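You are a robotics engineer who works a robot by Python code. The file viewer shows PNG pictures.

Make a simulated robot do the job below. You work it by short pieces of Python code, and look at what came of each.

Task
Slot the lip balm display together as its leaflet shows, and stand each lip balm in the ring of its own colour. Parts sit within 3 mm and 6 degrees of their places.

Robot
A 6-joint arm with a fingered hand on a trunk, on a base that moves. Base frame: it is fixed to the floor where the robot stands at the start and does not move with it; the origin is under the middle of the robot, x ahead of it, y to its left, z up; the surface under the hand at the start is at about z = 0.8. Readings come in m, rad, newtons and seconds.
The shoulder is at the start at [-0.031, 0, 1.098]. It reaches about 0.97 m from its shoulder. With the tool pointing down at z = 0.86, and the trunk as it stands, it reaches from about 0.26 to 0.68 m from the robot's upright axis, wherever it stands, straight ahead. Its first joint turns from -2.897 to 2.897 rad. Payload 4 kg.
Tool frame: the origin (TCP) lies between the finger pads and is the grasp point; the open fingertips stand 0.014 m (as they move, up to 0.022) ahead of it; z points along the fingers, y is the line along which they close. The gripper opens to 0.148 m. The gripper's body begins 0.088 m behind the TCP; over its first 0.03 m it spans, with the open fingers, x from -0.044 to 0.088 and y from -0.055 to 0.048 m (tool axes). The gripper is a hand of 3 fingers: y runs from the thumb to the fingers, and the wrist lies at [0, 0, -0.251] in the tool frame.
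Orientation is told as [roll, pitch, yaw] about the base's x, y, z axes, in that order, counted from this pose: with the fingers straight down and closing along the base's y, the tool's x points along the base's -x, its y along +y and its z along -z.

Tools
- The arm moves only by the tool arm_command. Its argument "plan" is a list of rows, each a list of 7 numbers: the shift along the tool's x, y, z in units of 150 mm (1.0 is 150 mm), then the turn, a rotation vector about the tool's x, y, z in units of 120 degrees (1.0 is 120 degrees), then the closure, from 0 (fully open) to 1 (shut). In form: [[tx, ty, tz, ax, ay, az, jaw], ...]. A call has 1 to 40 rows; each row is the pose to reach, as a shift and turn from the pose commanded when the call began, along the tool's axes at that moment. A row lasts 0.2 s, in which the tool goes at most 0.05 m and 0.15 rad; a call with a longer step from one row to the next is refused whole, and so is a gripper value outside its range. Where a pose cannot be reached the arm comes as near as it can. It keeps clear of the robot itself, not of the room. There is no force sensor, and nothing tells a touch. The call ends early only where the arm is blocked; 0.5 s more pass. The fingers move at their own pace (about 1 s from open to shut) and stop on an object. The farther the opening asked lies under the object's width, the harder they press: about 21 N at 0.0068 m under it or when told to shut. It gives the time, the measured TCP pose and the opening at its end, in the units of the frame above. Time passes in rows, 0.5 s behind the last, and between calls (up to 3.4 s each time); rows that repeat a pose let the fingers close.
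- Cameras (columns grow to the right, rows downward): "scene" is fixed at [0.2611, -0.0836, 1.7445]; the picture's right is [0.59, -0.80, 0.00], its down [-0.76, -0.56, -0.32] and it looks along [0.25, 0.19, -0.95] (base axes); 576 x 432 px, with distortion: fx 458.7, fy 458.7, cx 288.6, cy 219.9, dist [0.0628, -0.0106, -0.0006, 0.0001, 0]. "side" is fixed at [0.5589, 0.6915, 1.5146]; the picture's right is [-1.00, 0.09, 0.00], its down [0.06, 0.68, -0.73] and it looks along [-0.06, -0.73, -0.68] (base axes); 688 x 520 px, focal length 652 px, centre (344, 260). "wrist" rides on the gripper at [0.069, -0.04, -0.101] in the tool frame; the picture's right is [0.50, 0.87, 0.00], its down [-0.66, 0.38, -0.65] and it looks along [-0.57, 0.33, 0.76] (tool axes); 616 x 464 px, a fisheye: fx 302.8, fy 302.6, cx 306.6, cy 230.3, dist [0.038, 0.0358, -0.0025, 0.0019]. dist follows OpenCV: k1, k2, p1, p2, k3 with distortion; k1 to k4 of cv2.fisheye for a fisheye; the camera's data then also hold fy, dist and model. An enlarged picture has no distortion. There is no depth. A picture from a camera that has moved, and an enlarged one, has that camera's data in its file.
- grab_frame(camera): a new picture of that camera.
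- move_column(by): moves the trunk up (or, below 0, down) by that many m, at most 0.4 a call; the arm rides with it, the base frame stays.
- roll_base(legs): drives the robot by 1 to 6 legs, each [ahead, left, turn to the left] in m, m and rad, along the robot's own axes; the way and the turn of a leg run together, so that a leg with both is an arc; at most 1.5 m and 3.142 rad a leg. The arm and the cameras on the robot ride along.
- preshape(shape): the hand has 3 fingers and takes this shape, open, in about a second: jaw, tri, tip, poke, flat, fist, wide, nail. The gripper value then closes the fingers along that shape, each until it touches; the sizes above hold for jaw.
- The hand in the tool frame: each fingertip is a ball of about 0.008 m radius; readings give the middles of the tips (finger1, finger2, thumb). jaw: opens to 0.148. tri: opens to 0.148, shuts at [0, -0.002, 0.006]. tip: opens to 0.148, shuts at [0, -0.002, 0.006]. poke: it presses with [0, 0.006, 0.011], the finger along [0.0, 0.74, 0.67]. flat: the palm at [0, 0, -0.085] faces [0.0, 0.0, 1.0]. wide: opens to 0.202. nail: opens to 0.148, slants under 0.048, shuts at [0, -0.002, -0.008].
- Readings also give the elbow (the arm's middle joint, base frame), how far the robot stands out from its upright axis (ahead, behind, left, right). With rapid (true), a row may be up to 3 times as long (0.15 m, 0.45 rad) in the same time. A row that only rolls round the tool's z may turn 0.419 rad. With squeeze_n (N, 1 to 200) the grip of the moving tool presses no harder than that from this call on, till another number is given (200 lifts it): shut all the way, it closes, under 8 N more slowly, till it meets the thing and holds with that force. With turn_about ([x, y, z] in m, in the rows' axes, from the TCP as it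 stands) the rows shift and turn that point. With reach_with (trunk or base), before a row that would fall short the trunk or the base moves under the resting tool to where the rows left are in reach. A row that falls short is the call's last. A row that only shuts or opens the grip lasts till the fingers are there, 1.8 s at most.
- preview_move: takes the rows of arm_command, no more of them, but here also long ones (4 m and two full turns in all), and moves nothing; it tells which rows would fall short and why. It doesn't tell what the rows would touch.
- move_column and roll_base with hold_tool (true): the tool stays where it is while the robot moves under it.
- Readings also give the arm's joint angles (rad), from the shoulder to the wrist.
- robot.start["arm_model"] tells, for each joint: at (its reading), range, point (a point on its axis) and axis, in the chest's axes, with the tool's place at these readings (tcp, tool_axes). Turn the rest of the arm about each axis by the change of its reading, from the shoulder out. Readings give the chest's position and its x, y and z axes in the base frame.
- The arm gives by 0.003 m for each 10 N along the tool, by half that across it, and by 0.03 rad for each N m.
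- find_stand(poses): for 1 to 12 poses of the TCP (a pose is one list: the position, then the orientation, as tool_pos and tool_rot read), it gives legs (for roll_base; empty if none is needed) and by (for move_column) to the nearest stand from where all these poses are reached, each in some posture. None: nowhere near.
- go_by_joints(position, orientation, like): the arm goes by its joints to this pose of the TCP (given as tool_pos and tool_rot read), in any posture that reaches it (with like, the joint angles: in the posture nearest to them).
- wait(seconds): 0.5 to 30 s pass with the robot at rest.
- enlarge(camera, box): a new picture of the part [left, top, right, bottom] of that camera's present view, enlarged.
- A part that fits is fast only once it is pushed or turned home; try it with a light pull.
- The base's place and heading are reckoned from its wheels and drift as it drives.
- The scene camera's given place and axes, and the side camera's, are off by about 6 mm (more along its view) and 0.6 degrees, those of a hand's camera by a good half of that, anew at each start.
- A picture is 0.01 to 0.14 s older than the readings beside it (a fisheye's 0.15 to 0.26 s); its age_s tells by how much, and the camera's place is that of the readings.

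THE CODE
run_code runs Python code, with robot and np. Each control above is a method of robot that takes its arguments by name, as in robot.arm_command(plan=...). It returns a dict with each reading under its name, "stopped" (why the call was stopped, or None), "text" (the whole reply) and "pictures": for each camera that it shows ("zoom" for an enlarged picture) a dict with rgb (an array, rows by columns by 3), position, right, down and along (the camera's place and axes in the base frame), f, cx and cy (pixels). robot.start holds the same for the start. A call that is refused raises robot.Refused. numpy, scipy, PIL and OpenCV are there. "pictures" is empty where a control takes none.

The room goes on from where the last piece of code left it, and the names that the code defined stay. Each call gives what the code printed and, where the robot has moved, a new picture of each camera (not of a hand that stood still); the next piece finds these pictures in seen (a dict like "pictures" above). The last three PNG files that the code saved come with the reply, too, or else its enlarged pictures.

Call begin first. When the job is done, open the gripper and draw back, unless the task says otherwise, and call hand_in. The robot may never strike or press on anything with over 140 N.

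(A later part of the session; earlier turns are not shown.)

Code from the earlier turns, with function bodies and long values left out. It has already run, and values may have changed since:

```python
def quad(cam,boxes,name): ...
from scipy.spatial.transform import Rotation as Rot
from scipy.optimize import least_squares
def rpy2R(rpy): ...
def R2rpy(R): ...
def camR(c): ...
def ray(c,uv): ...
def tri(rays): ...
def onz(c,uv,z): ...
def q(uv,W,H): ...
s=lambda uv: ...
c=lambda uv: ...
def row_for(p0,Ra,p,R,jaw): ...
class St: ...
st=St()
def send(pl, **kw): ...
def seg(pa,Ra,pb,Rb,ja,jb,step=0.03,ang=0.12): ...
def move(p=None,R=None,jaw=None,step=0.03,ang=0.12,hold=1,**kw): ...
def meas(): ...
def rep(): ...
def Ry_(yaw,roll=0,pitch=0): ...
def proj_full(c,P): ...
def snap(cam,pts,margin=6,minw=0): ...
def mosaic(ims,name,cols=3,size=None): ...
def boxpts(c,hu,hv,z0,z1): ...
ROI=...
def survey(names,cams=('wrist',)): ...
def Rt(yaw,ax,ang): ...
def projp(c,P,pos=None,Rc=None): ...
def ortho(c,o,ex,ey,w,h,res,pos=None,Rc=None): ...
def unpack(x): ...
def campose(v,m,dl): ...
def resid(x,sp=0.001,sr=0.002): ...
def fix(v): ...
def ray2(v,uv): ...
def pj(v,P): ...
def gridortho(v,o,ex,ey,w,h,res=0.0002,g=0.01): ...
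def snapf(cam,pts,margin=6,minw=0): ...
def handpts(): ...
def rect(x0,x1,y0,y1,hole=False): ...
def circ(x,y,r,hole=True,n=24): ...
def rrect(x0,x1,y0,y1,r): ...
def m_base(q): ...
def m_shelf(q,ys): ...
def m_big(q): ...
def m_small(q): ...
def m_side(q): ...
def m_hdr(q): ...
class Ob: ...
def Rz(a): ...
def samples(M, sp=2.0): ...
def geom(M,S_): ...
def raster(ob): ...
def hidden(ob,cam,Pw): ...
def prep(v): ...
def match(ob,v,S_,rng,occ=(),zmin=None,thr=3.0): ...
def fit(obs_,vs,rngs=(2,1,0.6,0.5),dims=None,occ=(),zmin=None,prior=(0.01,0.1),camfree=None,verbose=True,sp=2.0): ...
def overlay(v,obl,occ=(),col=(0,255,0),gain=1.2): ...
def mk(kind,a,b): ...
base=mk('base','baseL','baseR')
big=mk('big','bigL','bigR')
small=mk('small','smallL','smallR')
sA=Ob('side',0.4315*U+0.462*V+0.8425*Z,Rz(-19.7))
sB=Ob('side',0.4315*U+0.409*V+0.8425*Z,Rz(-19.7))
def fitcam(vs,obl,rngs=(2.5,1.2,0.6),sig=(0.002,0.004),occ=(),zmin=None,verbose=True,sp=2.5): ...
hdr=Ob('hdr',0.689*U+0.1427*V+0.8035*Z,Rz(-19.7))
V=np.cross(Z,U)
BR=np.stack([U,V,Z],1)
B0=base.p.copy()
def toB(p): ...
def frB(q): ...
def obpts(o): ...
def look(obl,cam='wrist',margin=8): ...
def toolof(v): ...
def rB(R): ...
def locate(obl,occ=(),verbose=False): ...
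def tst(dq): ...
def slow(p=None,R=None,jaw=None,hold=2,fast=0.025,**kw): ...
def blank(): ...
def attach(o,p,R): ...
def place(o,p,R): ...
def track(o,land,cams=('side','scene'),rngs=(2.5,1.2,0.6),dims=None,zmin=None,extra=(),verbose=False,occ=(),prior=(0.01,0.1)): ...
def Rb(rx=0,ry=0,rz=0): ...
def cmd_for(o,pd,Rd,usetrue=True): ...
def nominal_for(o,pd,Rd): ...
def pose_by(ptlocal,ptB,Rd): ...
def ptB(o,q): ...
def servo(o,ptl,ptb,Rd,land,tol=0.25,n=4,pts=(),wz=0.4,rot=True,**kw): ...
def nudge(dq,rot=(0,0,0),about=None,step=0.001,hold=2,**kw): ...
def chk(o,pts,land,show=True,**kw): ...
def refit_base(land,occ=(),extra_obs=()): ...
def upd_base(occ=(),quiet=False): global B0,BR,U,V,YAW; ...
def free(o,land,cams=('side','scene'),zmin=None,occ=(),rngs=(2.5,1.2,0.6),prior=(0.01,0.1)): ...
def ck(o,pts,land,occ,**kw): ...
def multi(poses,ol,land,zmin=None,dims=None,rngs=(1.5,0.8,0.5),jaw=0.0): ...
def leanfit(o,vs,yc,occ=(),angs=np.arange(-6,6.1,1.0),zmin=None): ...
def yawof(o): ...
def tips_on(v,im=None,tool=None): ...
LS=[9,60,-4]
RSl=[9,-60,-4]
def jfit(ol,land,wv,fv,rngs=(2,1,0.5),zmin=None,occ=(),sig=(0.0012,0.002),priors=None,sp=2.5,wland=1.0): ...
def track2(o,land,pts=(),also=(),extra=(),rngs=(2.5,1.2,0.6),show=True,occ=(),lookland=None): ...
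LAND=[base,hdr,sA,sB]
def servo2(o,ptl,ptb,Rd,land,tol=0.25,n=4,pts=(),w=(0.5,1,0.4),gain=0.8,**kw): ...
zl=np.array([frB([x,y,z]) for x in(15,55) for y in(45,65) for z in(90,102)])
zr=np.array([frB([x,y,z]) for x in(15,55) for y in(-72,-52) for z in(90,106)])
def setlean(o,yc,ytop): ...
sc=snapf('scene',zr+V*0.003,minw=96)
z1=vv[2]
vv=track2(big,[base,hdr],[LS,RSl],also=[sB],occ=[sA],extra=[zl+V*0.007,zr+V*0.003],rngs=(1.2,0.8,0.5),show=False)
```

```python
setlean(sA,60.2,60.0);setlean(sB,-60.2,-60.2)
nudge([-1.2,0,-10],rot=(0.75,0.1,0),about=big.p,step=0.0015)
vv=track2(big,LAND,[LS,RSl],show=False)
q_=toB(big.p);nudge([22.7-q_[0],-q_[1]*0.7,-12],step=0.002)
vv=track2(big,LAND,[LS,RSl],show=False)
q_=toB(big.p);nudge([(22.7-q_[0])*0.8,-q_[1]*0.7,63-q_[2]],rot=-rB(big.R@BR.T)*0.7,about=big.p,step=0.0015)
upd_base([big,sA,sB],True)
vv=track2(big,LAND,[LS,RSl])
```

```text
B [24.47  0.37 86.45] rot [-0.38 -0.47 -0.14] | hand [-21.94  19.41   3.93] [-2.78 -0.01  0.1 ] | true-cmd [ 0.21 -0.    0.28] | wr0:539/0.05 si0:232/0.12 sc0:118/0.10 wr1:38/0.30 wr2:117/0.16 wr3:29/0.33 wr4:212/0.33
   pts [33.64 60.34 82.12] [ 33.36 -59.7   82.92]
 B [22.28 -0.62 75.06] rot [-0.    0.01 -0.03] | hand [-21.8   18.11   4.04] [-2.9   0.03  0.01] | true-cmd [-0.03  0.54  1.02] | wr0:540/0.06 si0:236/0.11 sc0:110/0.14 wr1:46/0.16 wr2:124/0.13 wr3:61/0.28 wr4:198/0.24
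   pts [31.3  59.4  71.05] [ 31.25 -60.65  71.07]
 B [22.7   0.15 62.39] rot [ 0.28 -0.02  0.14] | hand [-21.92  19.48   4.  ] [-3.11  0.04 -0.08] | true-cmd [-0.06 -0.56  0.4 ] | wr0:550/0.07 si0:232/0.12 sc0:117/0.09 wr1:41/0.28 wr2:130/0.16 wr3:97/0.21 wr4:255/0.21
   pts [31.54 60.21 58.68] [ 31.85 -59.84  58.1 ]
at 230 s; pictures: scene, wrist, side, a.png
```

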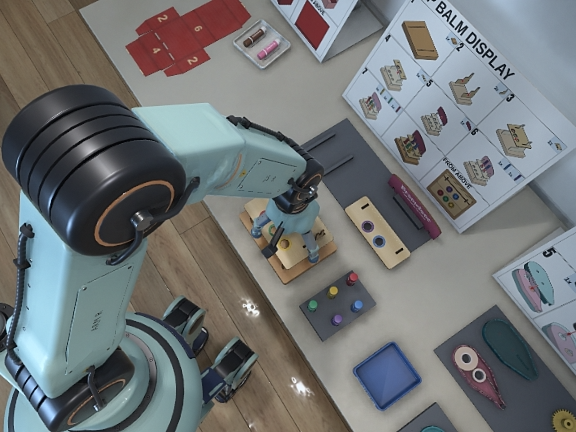

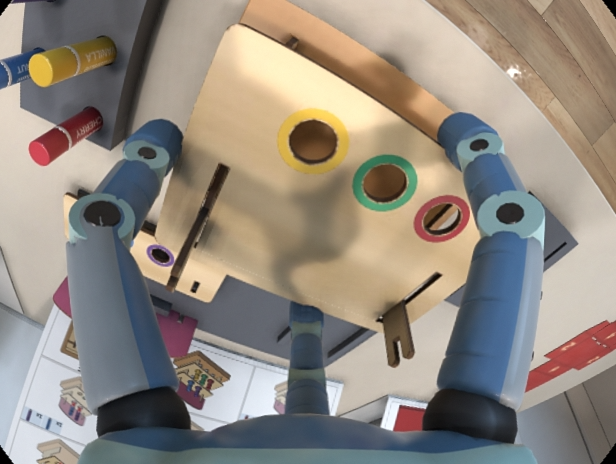

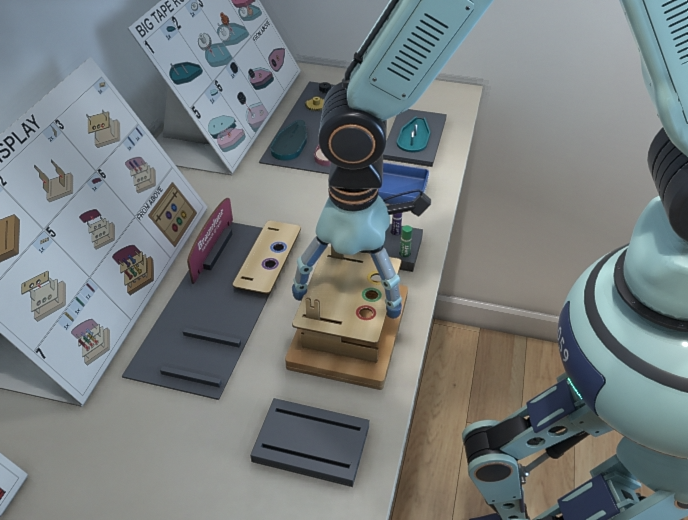

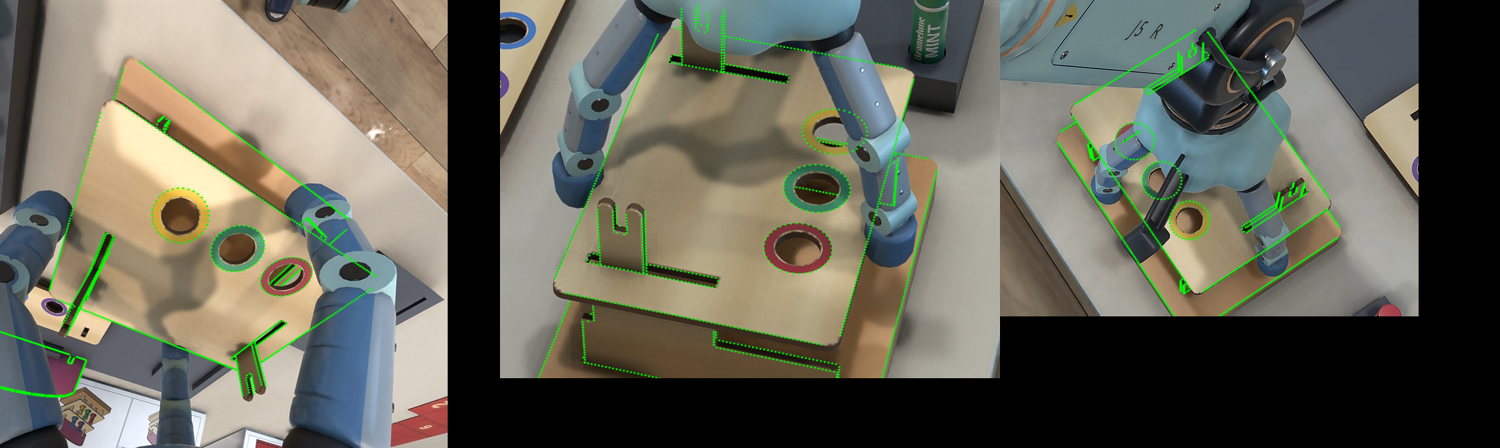

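```python
nudge([-0.2,0,-5])
vv=track2(big,LAND,[LS,RSl])
```

```text
B [21.99  1.19 56.95] rot [ 0.04 -0.09  0.2 ] | hand [-21.72  19.96   3.97] [-3.02 -0.03 -0.11] | true-cmd [-0.36  0.   -0.  ] | wr0:556/0.06 si0:236/0.11 sc0:112/0.27 wr1:50/0.12 wr2:133/0.20 wr3:113/0.38 wr4:140/0.30
   pts [30.76 61.25 53.01] [ 31.23 -58.8   52.93]
at 232 s; pictures: scene, wrist, side, a.png
```

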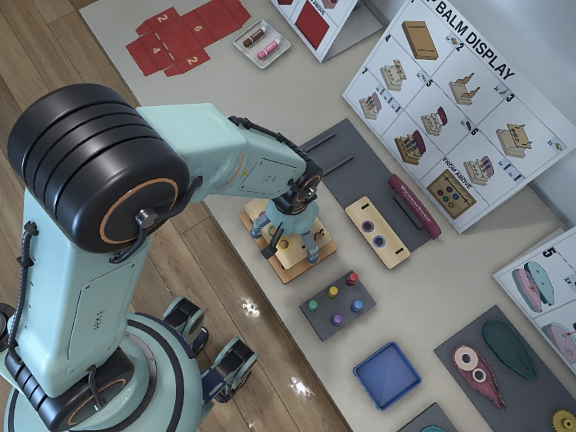

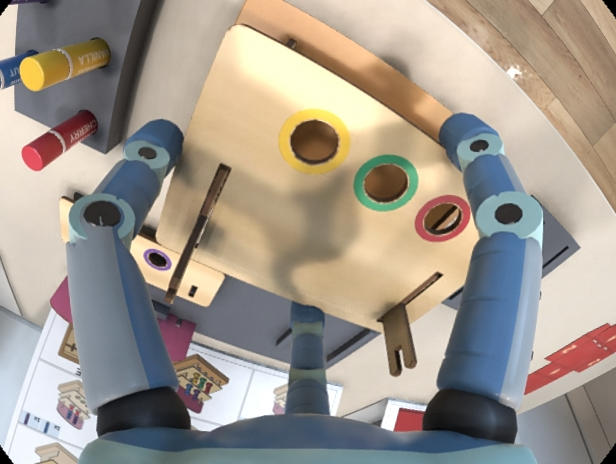

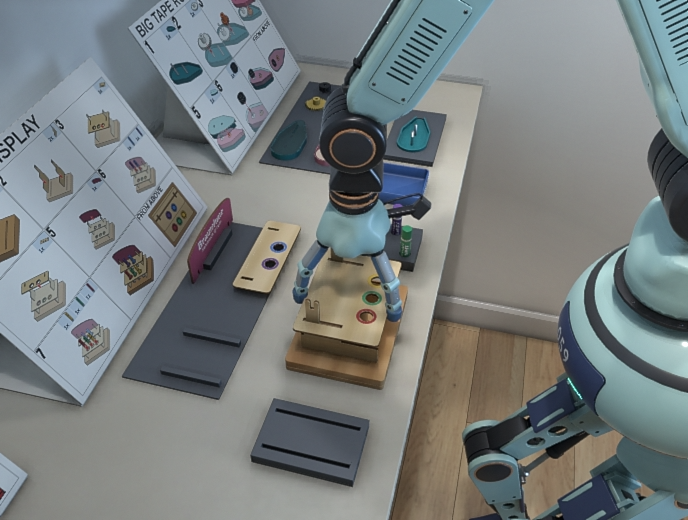

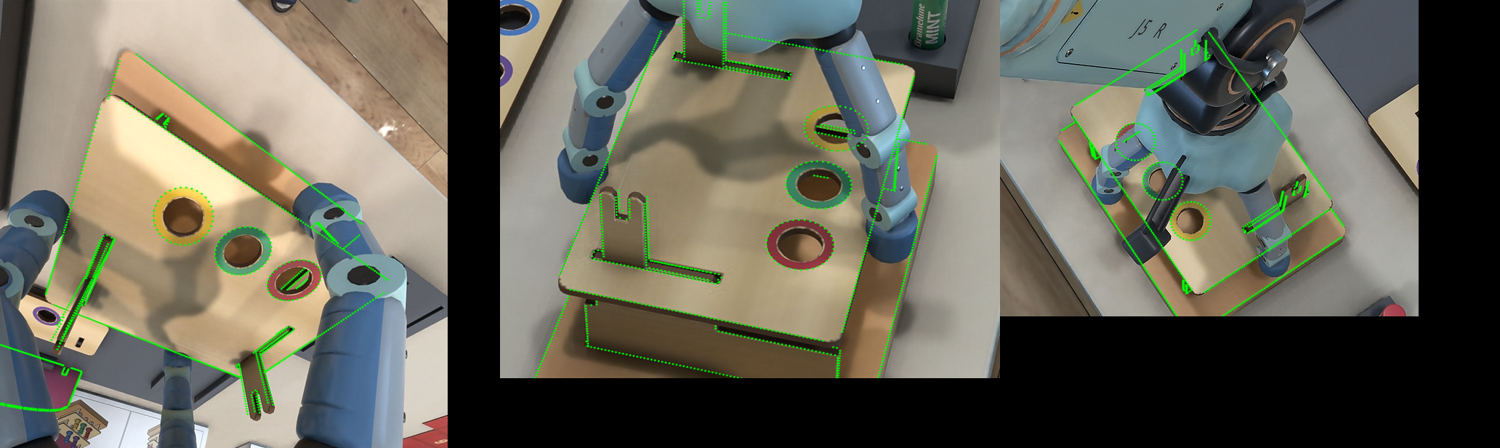

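```python
for zt in (47,38,31.8):
    q_=toB(big.p);nudge([(22.3-q_[0])*0.7,-q_[1]*0.6,zt-q_[2]],step=0.0015)
    upd_base([big,sA,sB],True)
    vv=track2(big,LAND,[LS,RSl])
    if abs(toB(big.p)[2]-zt)>2: break
```

```text
B [22.54  0.53 47.16] rot [ 0.22 -0.09  0.15] | hand [-21.92  19.68   3.84] [-2.95  0.01 -0.12] | true-cmd [-0.26  0.39 -0.07] | wr0:552/0.06 si0:220/0.17 sc0:115/0.15 wr1:102/0.34 wr2:147/0.19 wr3:133/0.14 wr4:257/0.28
   pts [31.37 60.6  43.41] [ 31.72 -59.46  42.94]
 B [22.59 -1.   38.01] rot [-0.1   0.1  -0.05] | hand [-22.05  19.59   4.06] [-2.89  0.07  0.09] | true-cmd [-0.16 -0.68  0.29] | wr0:484/0.07 si0:209/0.10 sc0:113/0.17 wr1:110/0.22 wr2:140/0.14 wr3:118/0.43 wr4:252/0.29
   pts [31.6  59.02 33.89] [ 31.56 -61.05  34.1 ]
 B [22.54 -0.08 31.6 ] rot [ 0.06  0.06 -0.  ] | hand [-21.93  19.47   3.87] [-2.98  0.11  0.02] | true-cmd [ 0.12 -0.29 -0.17] | wr0:527/0.05 si0:214/0.08 sc0:116/0.27 wr1:104/0.06 wr2:139/0.10 wr3:145/0.28 wr4:243/0.16
   pts [31.51 59.96 27.64] [ 31.56 -60.13  27.53]
at 237 s; pictures: scene, wrist, side, a.png
```

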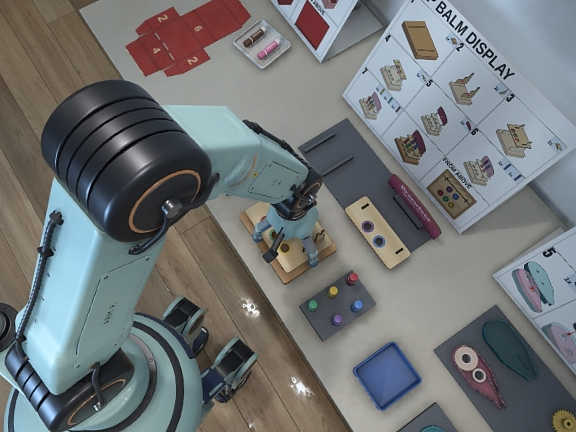

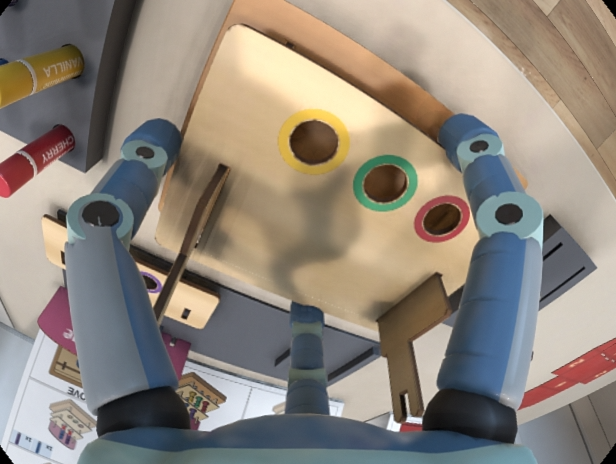

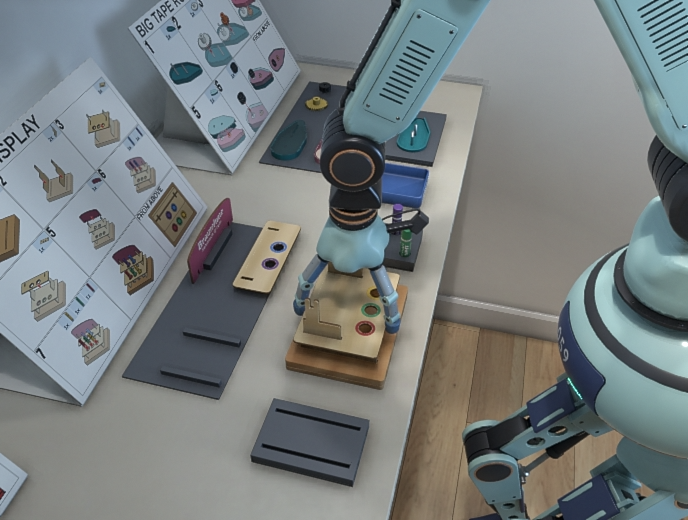

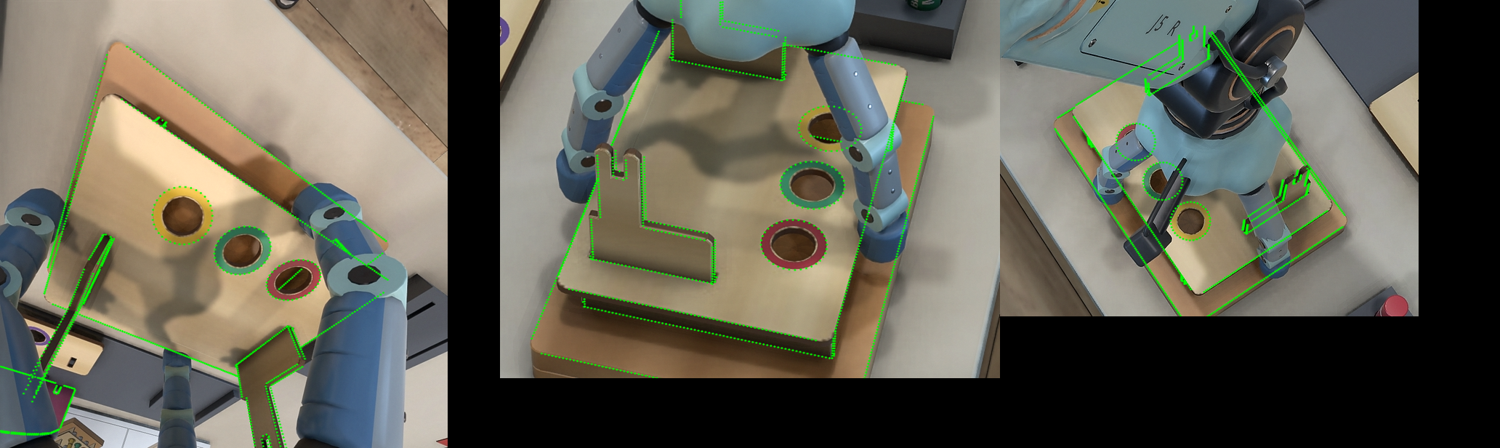

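```python
nudge([0,0,-2.5]);vv=track2(big,LAND,[LS,RSl],show=False)
nudge([0,0,1.0])
send([(st.p,st.R,j) for j in (0.2,0.14,0.1,0.06,0.0,0.0)])
vv=track2(big,LAND,[LS,RSl],show=False)
move(st.p+[0,0,0.02],step=0.005,hold=0);move(st.p+[0,0,0.09],step=0.015,hold=0)
def assembly(ol,poses,land,jaw=None,sp=3):
    allv=[]
    for i,(p,R) in enumerate(poses):
        slow(p,R,jaw=jaw,hold=3)
        if i==0: upd_base(ol)
        vs=look(land);vo=look(ol);fitcam(vs+vo,land,occ=ol,verbose=False);allv+=vo
    allv+=look(ol,'side')+look(ol,'scene')
    return allv
av=assembly([big,sA,sB],[(frB([0,-20,170]),Ry_(-20)),(frB([60,0,170]),Ry_(-110))],[base,small,hdr])
fit(big,av,occ=[sA,sB],rngs=(2,1,0.5));print(np.round(toB(big.p),2),rB(big.R@BR.T))
leanfit(sA,av,60,[sB,base,big]);leanfit(sB,av,-60,[sA,base,big])
mosaic([overlay(v,[big,sA,sB],[base]) for v in av[::3]+av[1:3]],'a.png',cols=3,size=1500)
```

```text
B [21.74  0.   31.13] rot [0.05 0.01 0.1 ] | hand [-22.06  19.54   3.63] [-2.8   0.06 -0.01] | true-cmd [-0.78 -0.33  1.58] | wr0:529/0.05 si0:216/0.09 sc0:112/0.60 wr1:135/0.49 wr2:139/0.11 wr3:137/0.14 wr4:238/0.24
   pts [30.6  60.06 27.18] [ 30.88 -60.03  27.08]
 B [21.94 -0.01 30.77] rot [-0.02  0.08 -0.05] | hand [-22.13  19.07   3.81] [-2.85  0.18  0.06] | true-cmd [-0.69  0.18  0.39] | wr0:552/0.04 si0:220/0.09 sc0:118/0.15 wr1:120/0.05 wr2:139/0.07 wr3:136/0.13 wr4:235/0.11
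   pts [30.95 60.03 26.74] [ 30.92 -60.07  26.78]
 base moved [-0.03  0.04  0.31] yaw 0.00 total [ 0.4 -0.  -0. ]
fit n 2344 of 2452 med mm 0.112 inl 0.86
   big p=[512.62  75.13 849.22] rpy=[ -0.02   0.26 -19.53]
[22.12 -0.25 30.45] [-0.02  0.26 -0.08]
fit n 800 of 994 med mm 0.183 inl 0.64
   side p=[511.22 139.43 845.28] rpy=[  0.7    0.65 -18.58]
(448, np.float64(0.0)) B-frame [-0.62 59.92 26.51] rot [0.7  0.66 0.88] top [35.19 59.61 96.1 ] [-53.55  59.57 -11.19] [ 51.43  61.18 -12.38]
fit n 808 of 850 med mm 0.171 inl 0.63
   side p=[471.44  25.76 846.56] rpy=[  0.12   0.51 -19.44]
(402, np.float64(1.0)) B-frame [ -0.26 -60.52  27.79] rot [0.12 0.51 0.02] top [ 35.37 -60.65  97.47] [-53.1  -60.45 -10.04] [ 51.9  -60.42 -10.98]
at 251 s; pictures: scene, wrist, side, a.png
```

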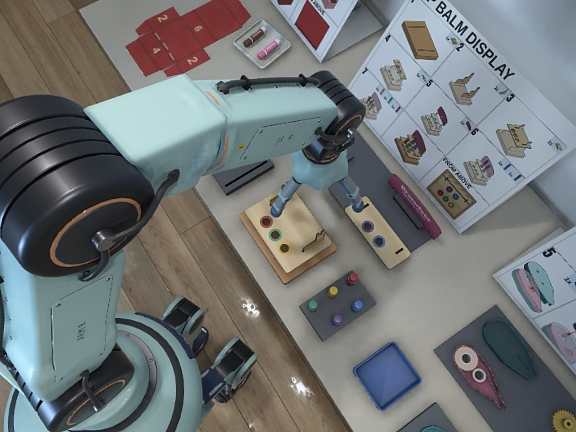

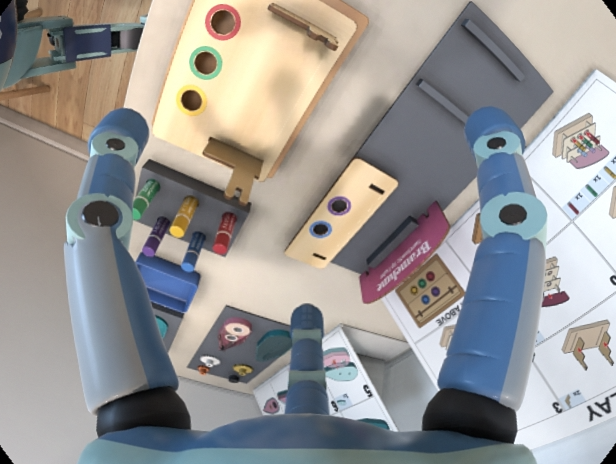

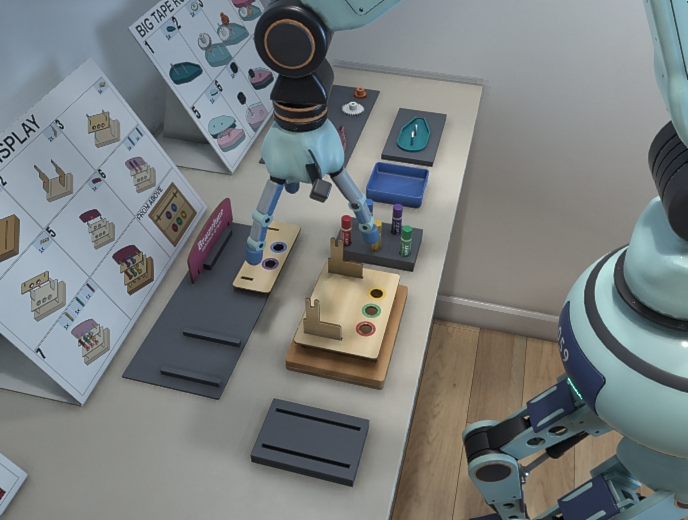

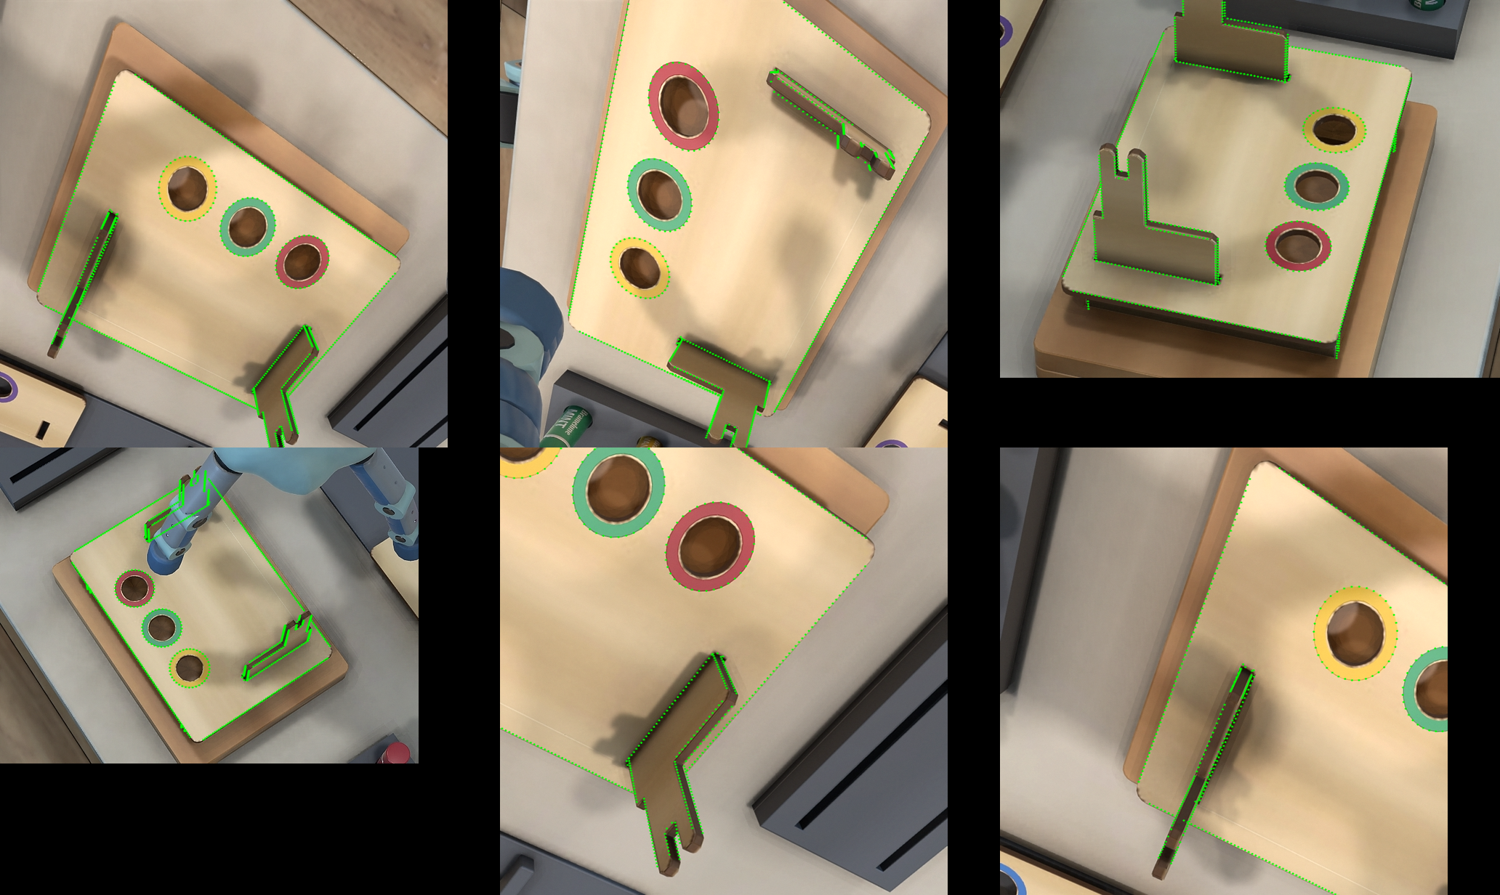

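```python
def bundle(ol,priors,land,vs,rngs=(1.5,0.8,0.5),occ=(),sig=(0.0012,0.002),sp=2.5):
    groups={}
    for v in vs:
        if v['cam']=='wrist': groups.setdefault(v['t'],[]).append(v)
    gk=list(groups);c0={k:(groups[k][0]['pos'].copy(),groups[k][0]['Rc'].copy()) for k in gk}
    init=[(o.p.copy(),o.R.copy()) for o in ol];everyone=list(ol)+list(land)+list(occ);no=6*len(ol)
    for rng in rngs:
        ms=[]
        for i,o in enumerate(list(ol)+list(land)):
            S_=samples(o.model(),sp if i<len(ol) else 4)
            for v in vs:
                if i>=len(ol) and v['cam']!='wrist': continue
                mm=match(o,v,S_,rng,tuple(x for x in everyone if x is not o),B0[2]+0.0005 if o.kind=='side' else None,thr=4)
                if mm and len(mm['uv'])>3: mm['i']=i;mm['P']=geom(o.model(),mm['S'])[0];ms.append(mm)
        def f(x):
            cs={k:(groups[k][0]['pos']+x[no+6*j:no+6*j+3]*1e-3,Rot.from_rotvec(x[no+6*j+3:no+6*j+6]*1e-2).as_matrix()@groups[k][0]['Rc']) for j,k in enumerate(gk)}
            ps=[(o.p+x[6*i:3+6*i]*1e-3,Rot.from_rotvec(x[3+6*i:6+6*i]*1e-2).as_matrix()@o.R) for i,o in enumerate(ol)]+[(o.p,o.R) for o in land]
            r=[]
            for mm in ms:
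                v=mm['v'];p,R=ps[mm['i']];a,b=cs[v['t']] if v['cam']=='wrist' else (v['pos'],v['Rc'])
                r.append(((projp(v,mm['P']@R.T+p,a,b)-mm['uv'])*mm['n']).sum(1)/mm['ppm']/(0.3*max(rng,0.5)))
            for k in gk: r.append(np.repeat(np.r_[(cs[k][0]-c0[k][0])/sig[0],Rot.from_matrix(cs[k][1]@c0[k][1].T).as_rotvec()/sig[1]]/3,27))
            for (p,R),(pi,Ri),pr in zip(ps,init,priors): r.append(np.repeat(np.r_[(p-pi)@BR/pr[0],Rot.from_matrix(R@Ri.T).as_rotvec()@BR/pr[1]]/3,27))
            f.cs,f.ps=cs,ps
            return np.concatenate(r)
        so=least_squares(f,np.zeros(no+6*len(gk)),loss='cauchy',max_nfev=10);f(so.x)
        for k in gk:
            for v in groups[k]: v['pos'],v['Rc']=f.cs[k]
        for i,o in enumerate(ol): o.p,o.R=f.ps[i]
    k=0;stat={}
    for mm in ms:
        n=len(mm['uv']);stat.setdefault((mm['v']['cam'][:2],mm['i']),[]).extend(np.abs(so.fun[k:k+n])*0.3*max(rng,0.5));k+=n
    print(' '.join('%s%d:%d/%.2f'%(k[0],k[1],len(e),np.median(e)) for k,e in stat.items()))
    for o in ol: print('  ',o.kind,np.round(toB(o.p),2),rB(o.R@BR.T),('top',ptB(o,[35,0,70])) if o.kind=='side' else '')
PS=(np.array([.0007,.0005,.0001]),np.array([.02,.0005,.002]));PF=(np.array([.003,.003,.0005]),np.array([.002,.002,.02]))
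setlean(sA,60.2,60.0);setlean(sB,-60.2,-60.4);big.R=Rb(0,0,-0.05);big.p=frB([22.0,-0.1,30.6])
av+=assembly([big,sA,sB],[(frB([120,0,160]),Ry_(-200)),(frB([30,60,170]),Ry_(-120))],[base,small,hdr])
bundle([big,sA,sB],[PF,PS,PS],[base,small,hdr],av)
mosaic([overlay(v,[big,sA,sB],[base]) for v in av[1:3]+av[4:6]+av[13:15]+av[16:18]+av[-5:-3]+av[-2:]],'a.png',cols=4,size=1500)
```

```text
base moved [0.03 0.02 0.4 ] yaw -0.00 total [ 0.5 -0.  -0. ]
wr0:2233/0.08 si0:1059/0.06 sc0:988/0.10 wr1:710/0.12 si1:463/0.10 sc1:294/0.21 wr2:614/0.10 si2:304/0.10 sc2:412/0.16 wr3:477/0.23 wr4:128/0.07
   big [22.02 -0.26 30.46] [-0.08  0.27 -0.02] 
   side [-0.03 59.8  26.39] [ 0.05 -0.01  0.04] ('top', array([34.96, 59.76, 96.4 ]))
   side [  0.07 -60.49  26.64] [ 0.02  0.   -0.07] ('top', array([ 35.07, -60.56,  96.64]))
at 260 s; pictures: scene, wrist, side, a.png
```

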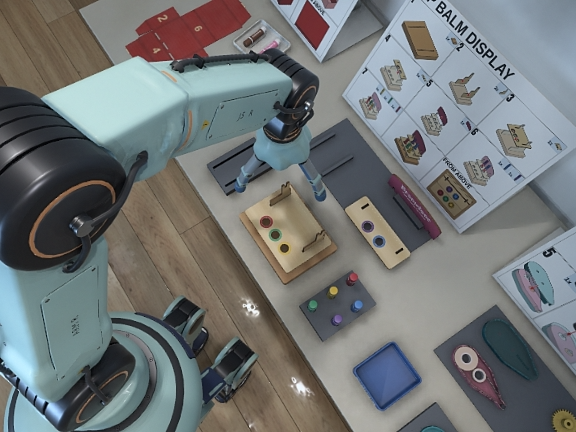

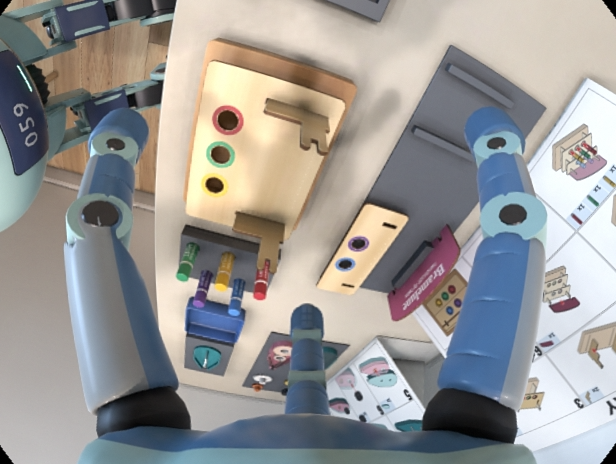

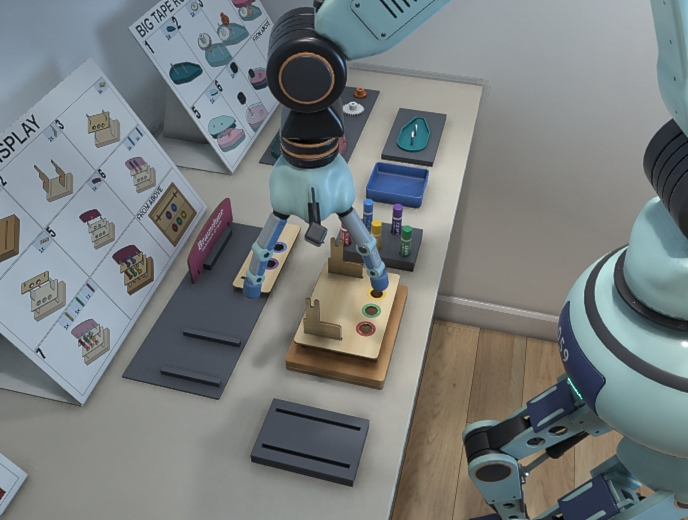

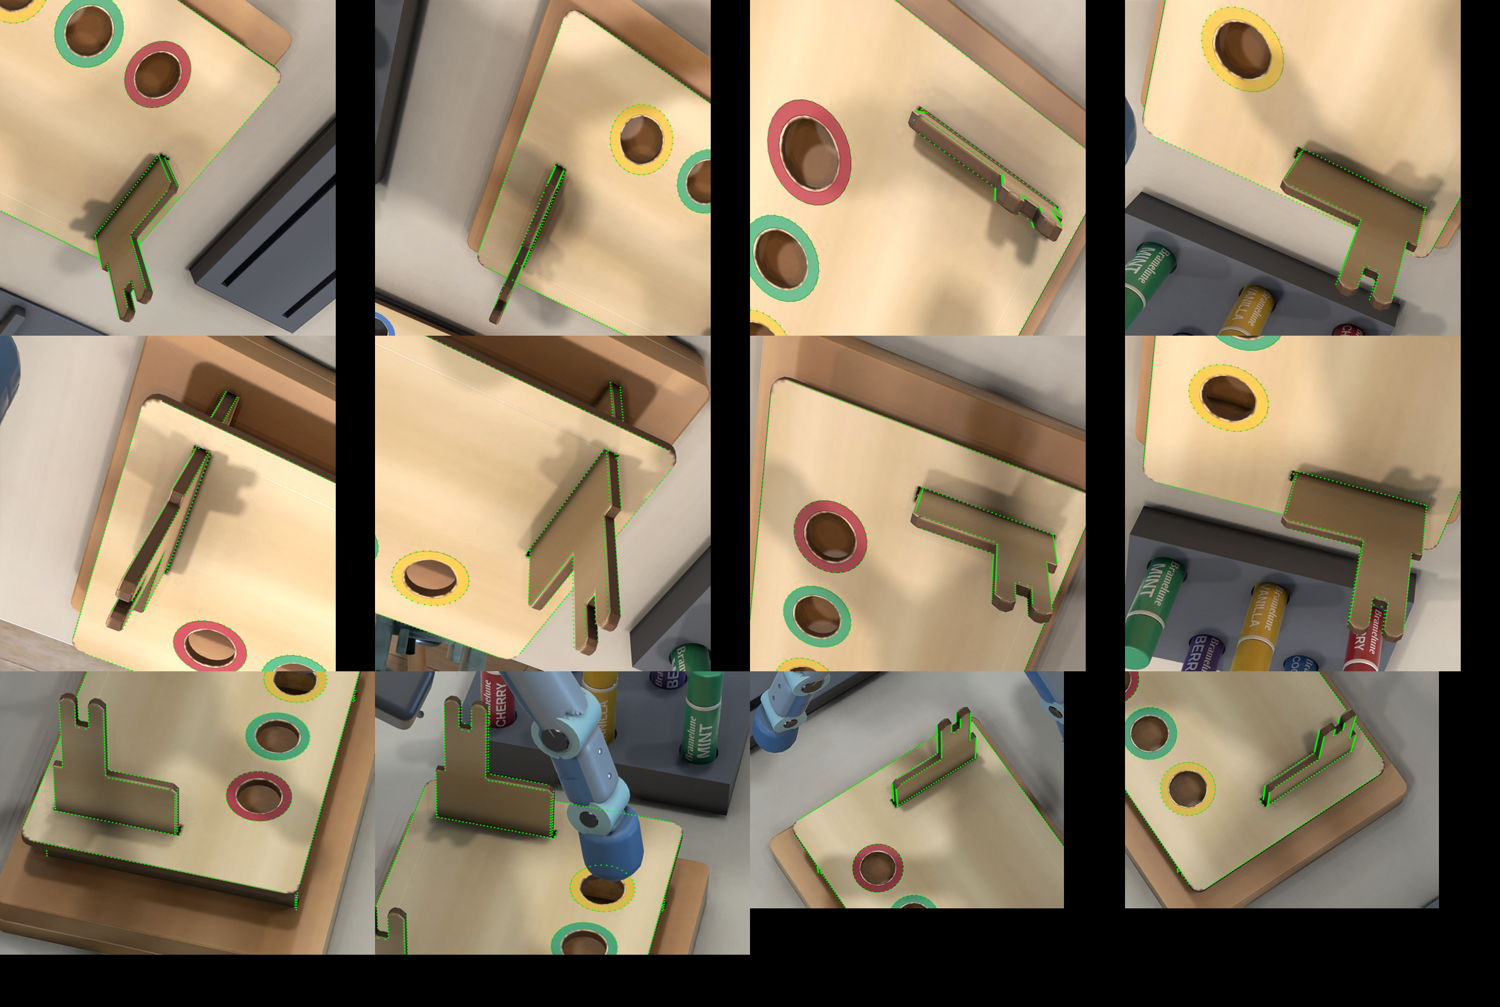

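```python
gS=small.p+small.R@np.array([-0.4,0,0])*1e-3;gS[2]=0.8203;RS=Ry_(yawof(small)-90)
slow([gS[0],gS[1],0.97],RS,jaw=0.28)
slow(gS+[0,0,0.02])
p,R,vs=locate([small,hdr],verbose=True);print('true-cmd',(p-st.p)@BR*1e3,rB(R@st.R.T),st.r['fingertips'])
slow(gS)
p,R,vs=locate([small,hdr],verbose=True);e=(p-st.p)@BR*1e3;print('true-cmd',e,rB(R@st.R.T))
o=look([small],'side',15)+look([small],'scene',15)
mosaic([tips_on(v,overlay(v,[small]),(p,R)) for v in vs[:1]+o],'a.png',size=1500)
```

```text
cam wrist n 389 med 0.060 inl 0.96 dp [-0.72  0.35 -0.33] dr [-0.07  0.15  0.03]
true-cmd [-0.5062  0.5694  0.2598] [0.09 0.09 0.02] [[0.0529, 0.0313, 0.0055], [-0.0535, 0.0316, 0.0058], [0.0001, -0.0622, 0.0064]]
 cam wrist n 393 med 0.070 inl 0.93 dp [ 0.37 -0.52  0.23] dr [-0.03  0.12 -0.06]
true-cmd [0.9424 0.7675 1.8541] [0.08 0.06 0.02]
at 268 s; pictures: scene, wrist, side, a.png
```

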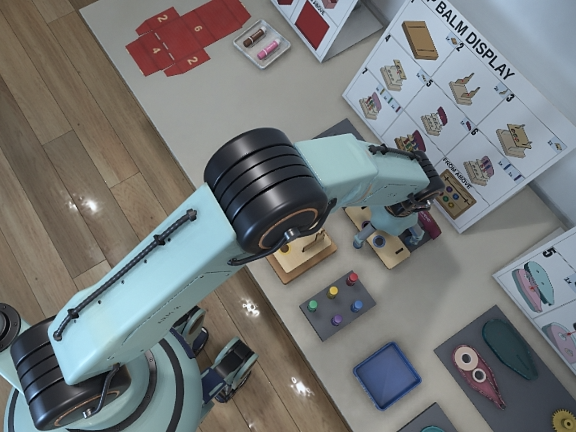

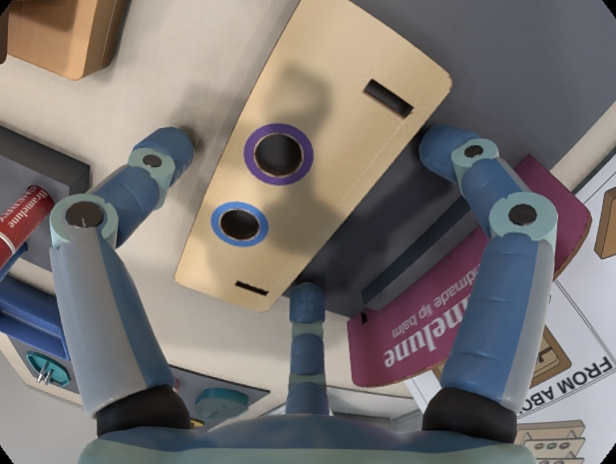

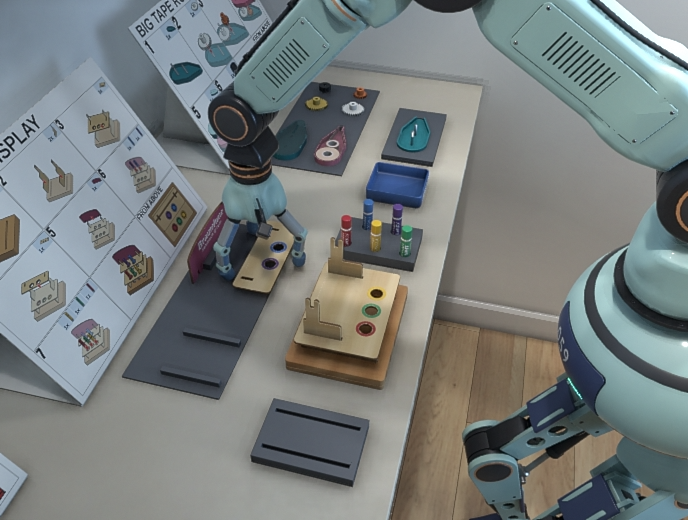

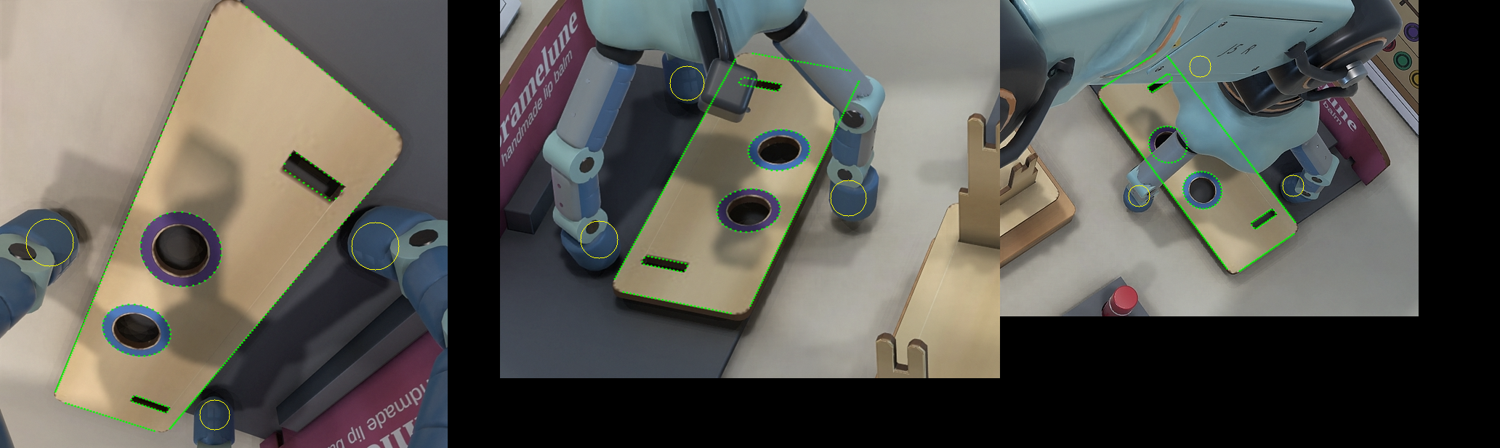

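```python
print(st.r['fingertips'])
nudge([-0.6,0,-0.8])
p,R,vs=locate([small,hdr],verbose=True);e=(p-st.p)@BR*1e3;print('true-cmd',e,p[2],rB(R@st.R.T),st.r['fingertips'])
send([(st.p,st.R,j) for j in (0.32,0.36,0.4,0.43,0.46,0.5,0.6,0.7,0.7,0.7)],squeeze_n=12);rep();print(st.r['fingertips'])
p,R,vs=locate([hdr],occ=[small],verbose=True);attach(small,p,R);small.h0=Ry_(-90).T
def coarse(o,vs,rng=6,occ=(),axes=(0,1),stp=1.0):
    S_=samples(o.model(),4);p0_=o.p.copy()
    for ax in axes:
        best=None;p0_=o.p.copy()
        for a in np.arange(-rng,rng+.01,stp):
            o.p=p0_+o.R[:,ax]*a*1e-3;sc=0
            for v in vs:
                mm=match(o,v,S_,0.6,tuple(occ),None,thr=6)
                if mm: sc+=len(mm['uv'])
            if best is None or sc>best[0]: best=(sc,o.p.copy(),a)
        o.p=best[1]
vo=look([small]);coarse(small,vo+look([small],'side'));attach(small,*toolof(vo[0]))
vv=track2(small,[hdr,base],rngs=(2.5,1.5,0.8,0.5))
```

```text
[[0.0529, 0.0313, 0.0055], [-0.0535, 0.0316, 0.0058], [0.0001, -0.0622, 0.0064]]
 cam wrist n 395 med 0.065 inl 0.92 dp [-0.59 -0.68 -0.72] dr [ 0.06  0.05 -0.01]
true-cmd [-0.0386  0.4878  0.6758] 0.8201757642263483 [0.09 0.06 0.  ] [[0.0529, 0.0313, 0.0055], [-0.0535, 0.0316, 0.0058], [0.0001, -0.0622, 0.0064]]
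t 272.4 cmd [ 0.6181 -0.0739  0.8195] [   0.        0.     -109.6243] err mm [-1.  -0.3  1.5] deg [ 0.05 -0.02  0.02] gap 0.0433 chestz 1.1023
[[0.0259, 0.0151, 0.0063], [-0.0244, 0.0152, 0.0066], [-0.0005, -0.03, 0.0059]]
 cam wrist n 128 med 0.068 inl 0.86 dp [-0.38 -0.62 -0.45] dr [0.06 0.01 0.06]
 B [ 170.86 -111.32   -3.02] rot [0.25 5.6  1.15] | hand [-6.64 -0.65  4.73] [ 5.61  0.19 -1.35] | true-cmd [0.33 0.96 0.99] | wr0:38/0.23 si0:21/0.21 sc0:11/0.37 wr1:142/0.09 wr2:53/0.06
at 272 s; pictures: scene, wrist, side, a.png
```

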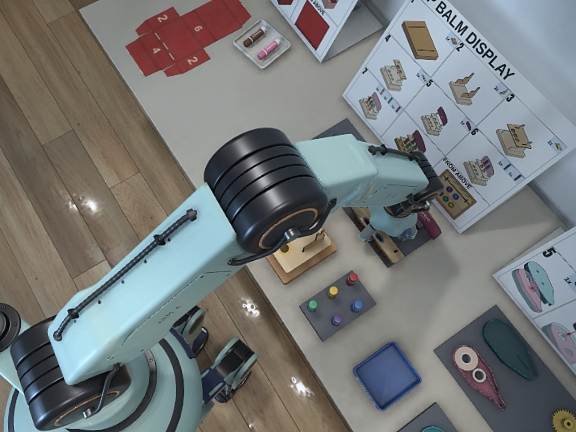

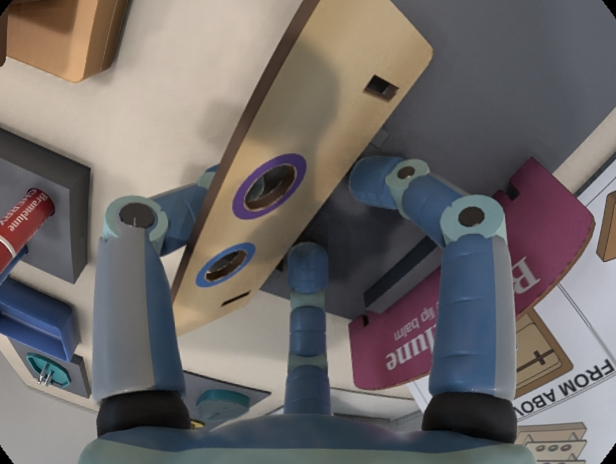

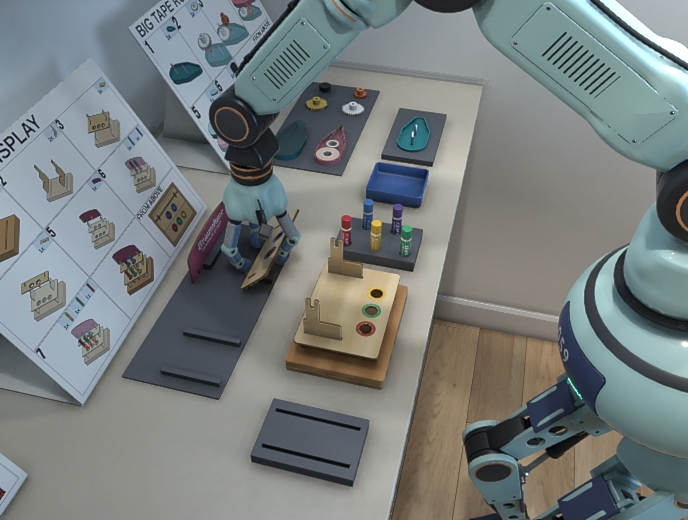

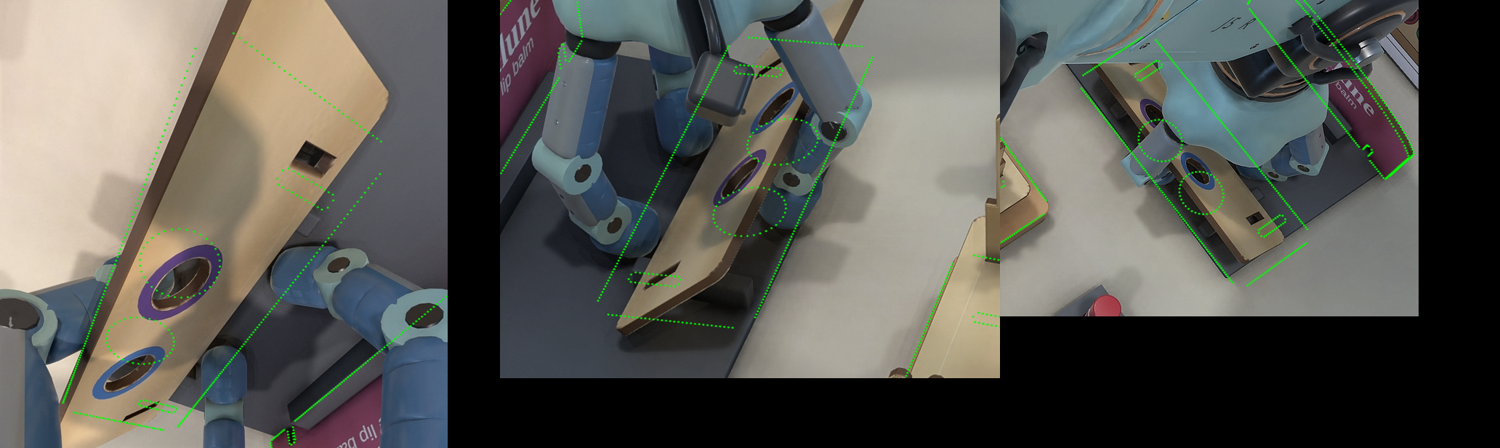

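```python
ims=[]
for js in ([0.68,0.66,0.64,0.62,0.6,0.58,0.56],[0.54,0.52,0.5,0.48,0.46,0.44],[0.42,0.4,0.38,0.36,0.34,0.32,0.3],[0.27,0.24,0.21,0.18,0.15,0.12]):
    send([(st.p,st.R,j) for j in js]+[(st.p,st.R,js[-1])]);print(js[-1],st.r['fingertips'])
    ims+=look([ROI['small']],'side',15)
mosaic(ims,'a.png',cols=2,size=1400)
```

```text
0.56 [[0.035, 0.0201, 0.0054], [-0.0352, 0.0205, 0.0058], [0.0, -0.0399, 0.0057]]
0.44 [[0.0425, 0.0246, 0.0062], [-0.0432, 0.0234, 0.0064], [-0.0001, -0.0492, 0.0059]]
0.3 [[0.0508, 0.0297, 0.0061], [-0.0511, 0.03, 0.0059], [-0.0002, -0.0599, 0.0058]]
0.12 [[0.0625, 0.0362, 0.006], [-0.063, 0.0371, 0.0055], [0.0003, -0.0738, 0.0065]]
at 282 s; pictures: scene, wrist, side, a.png
```

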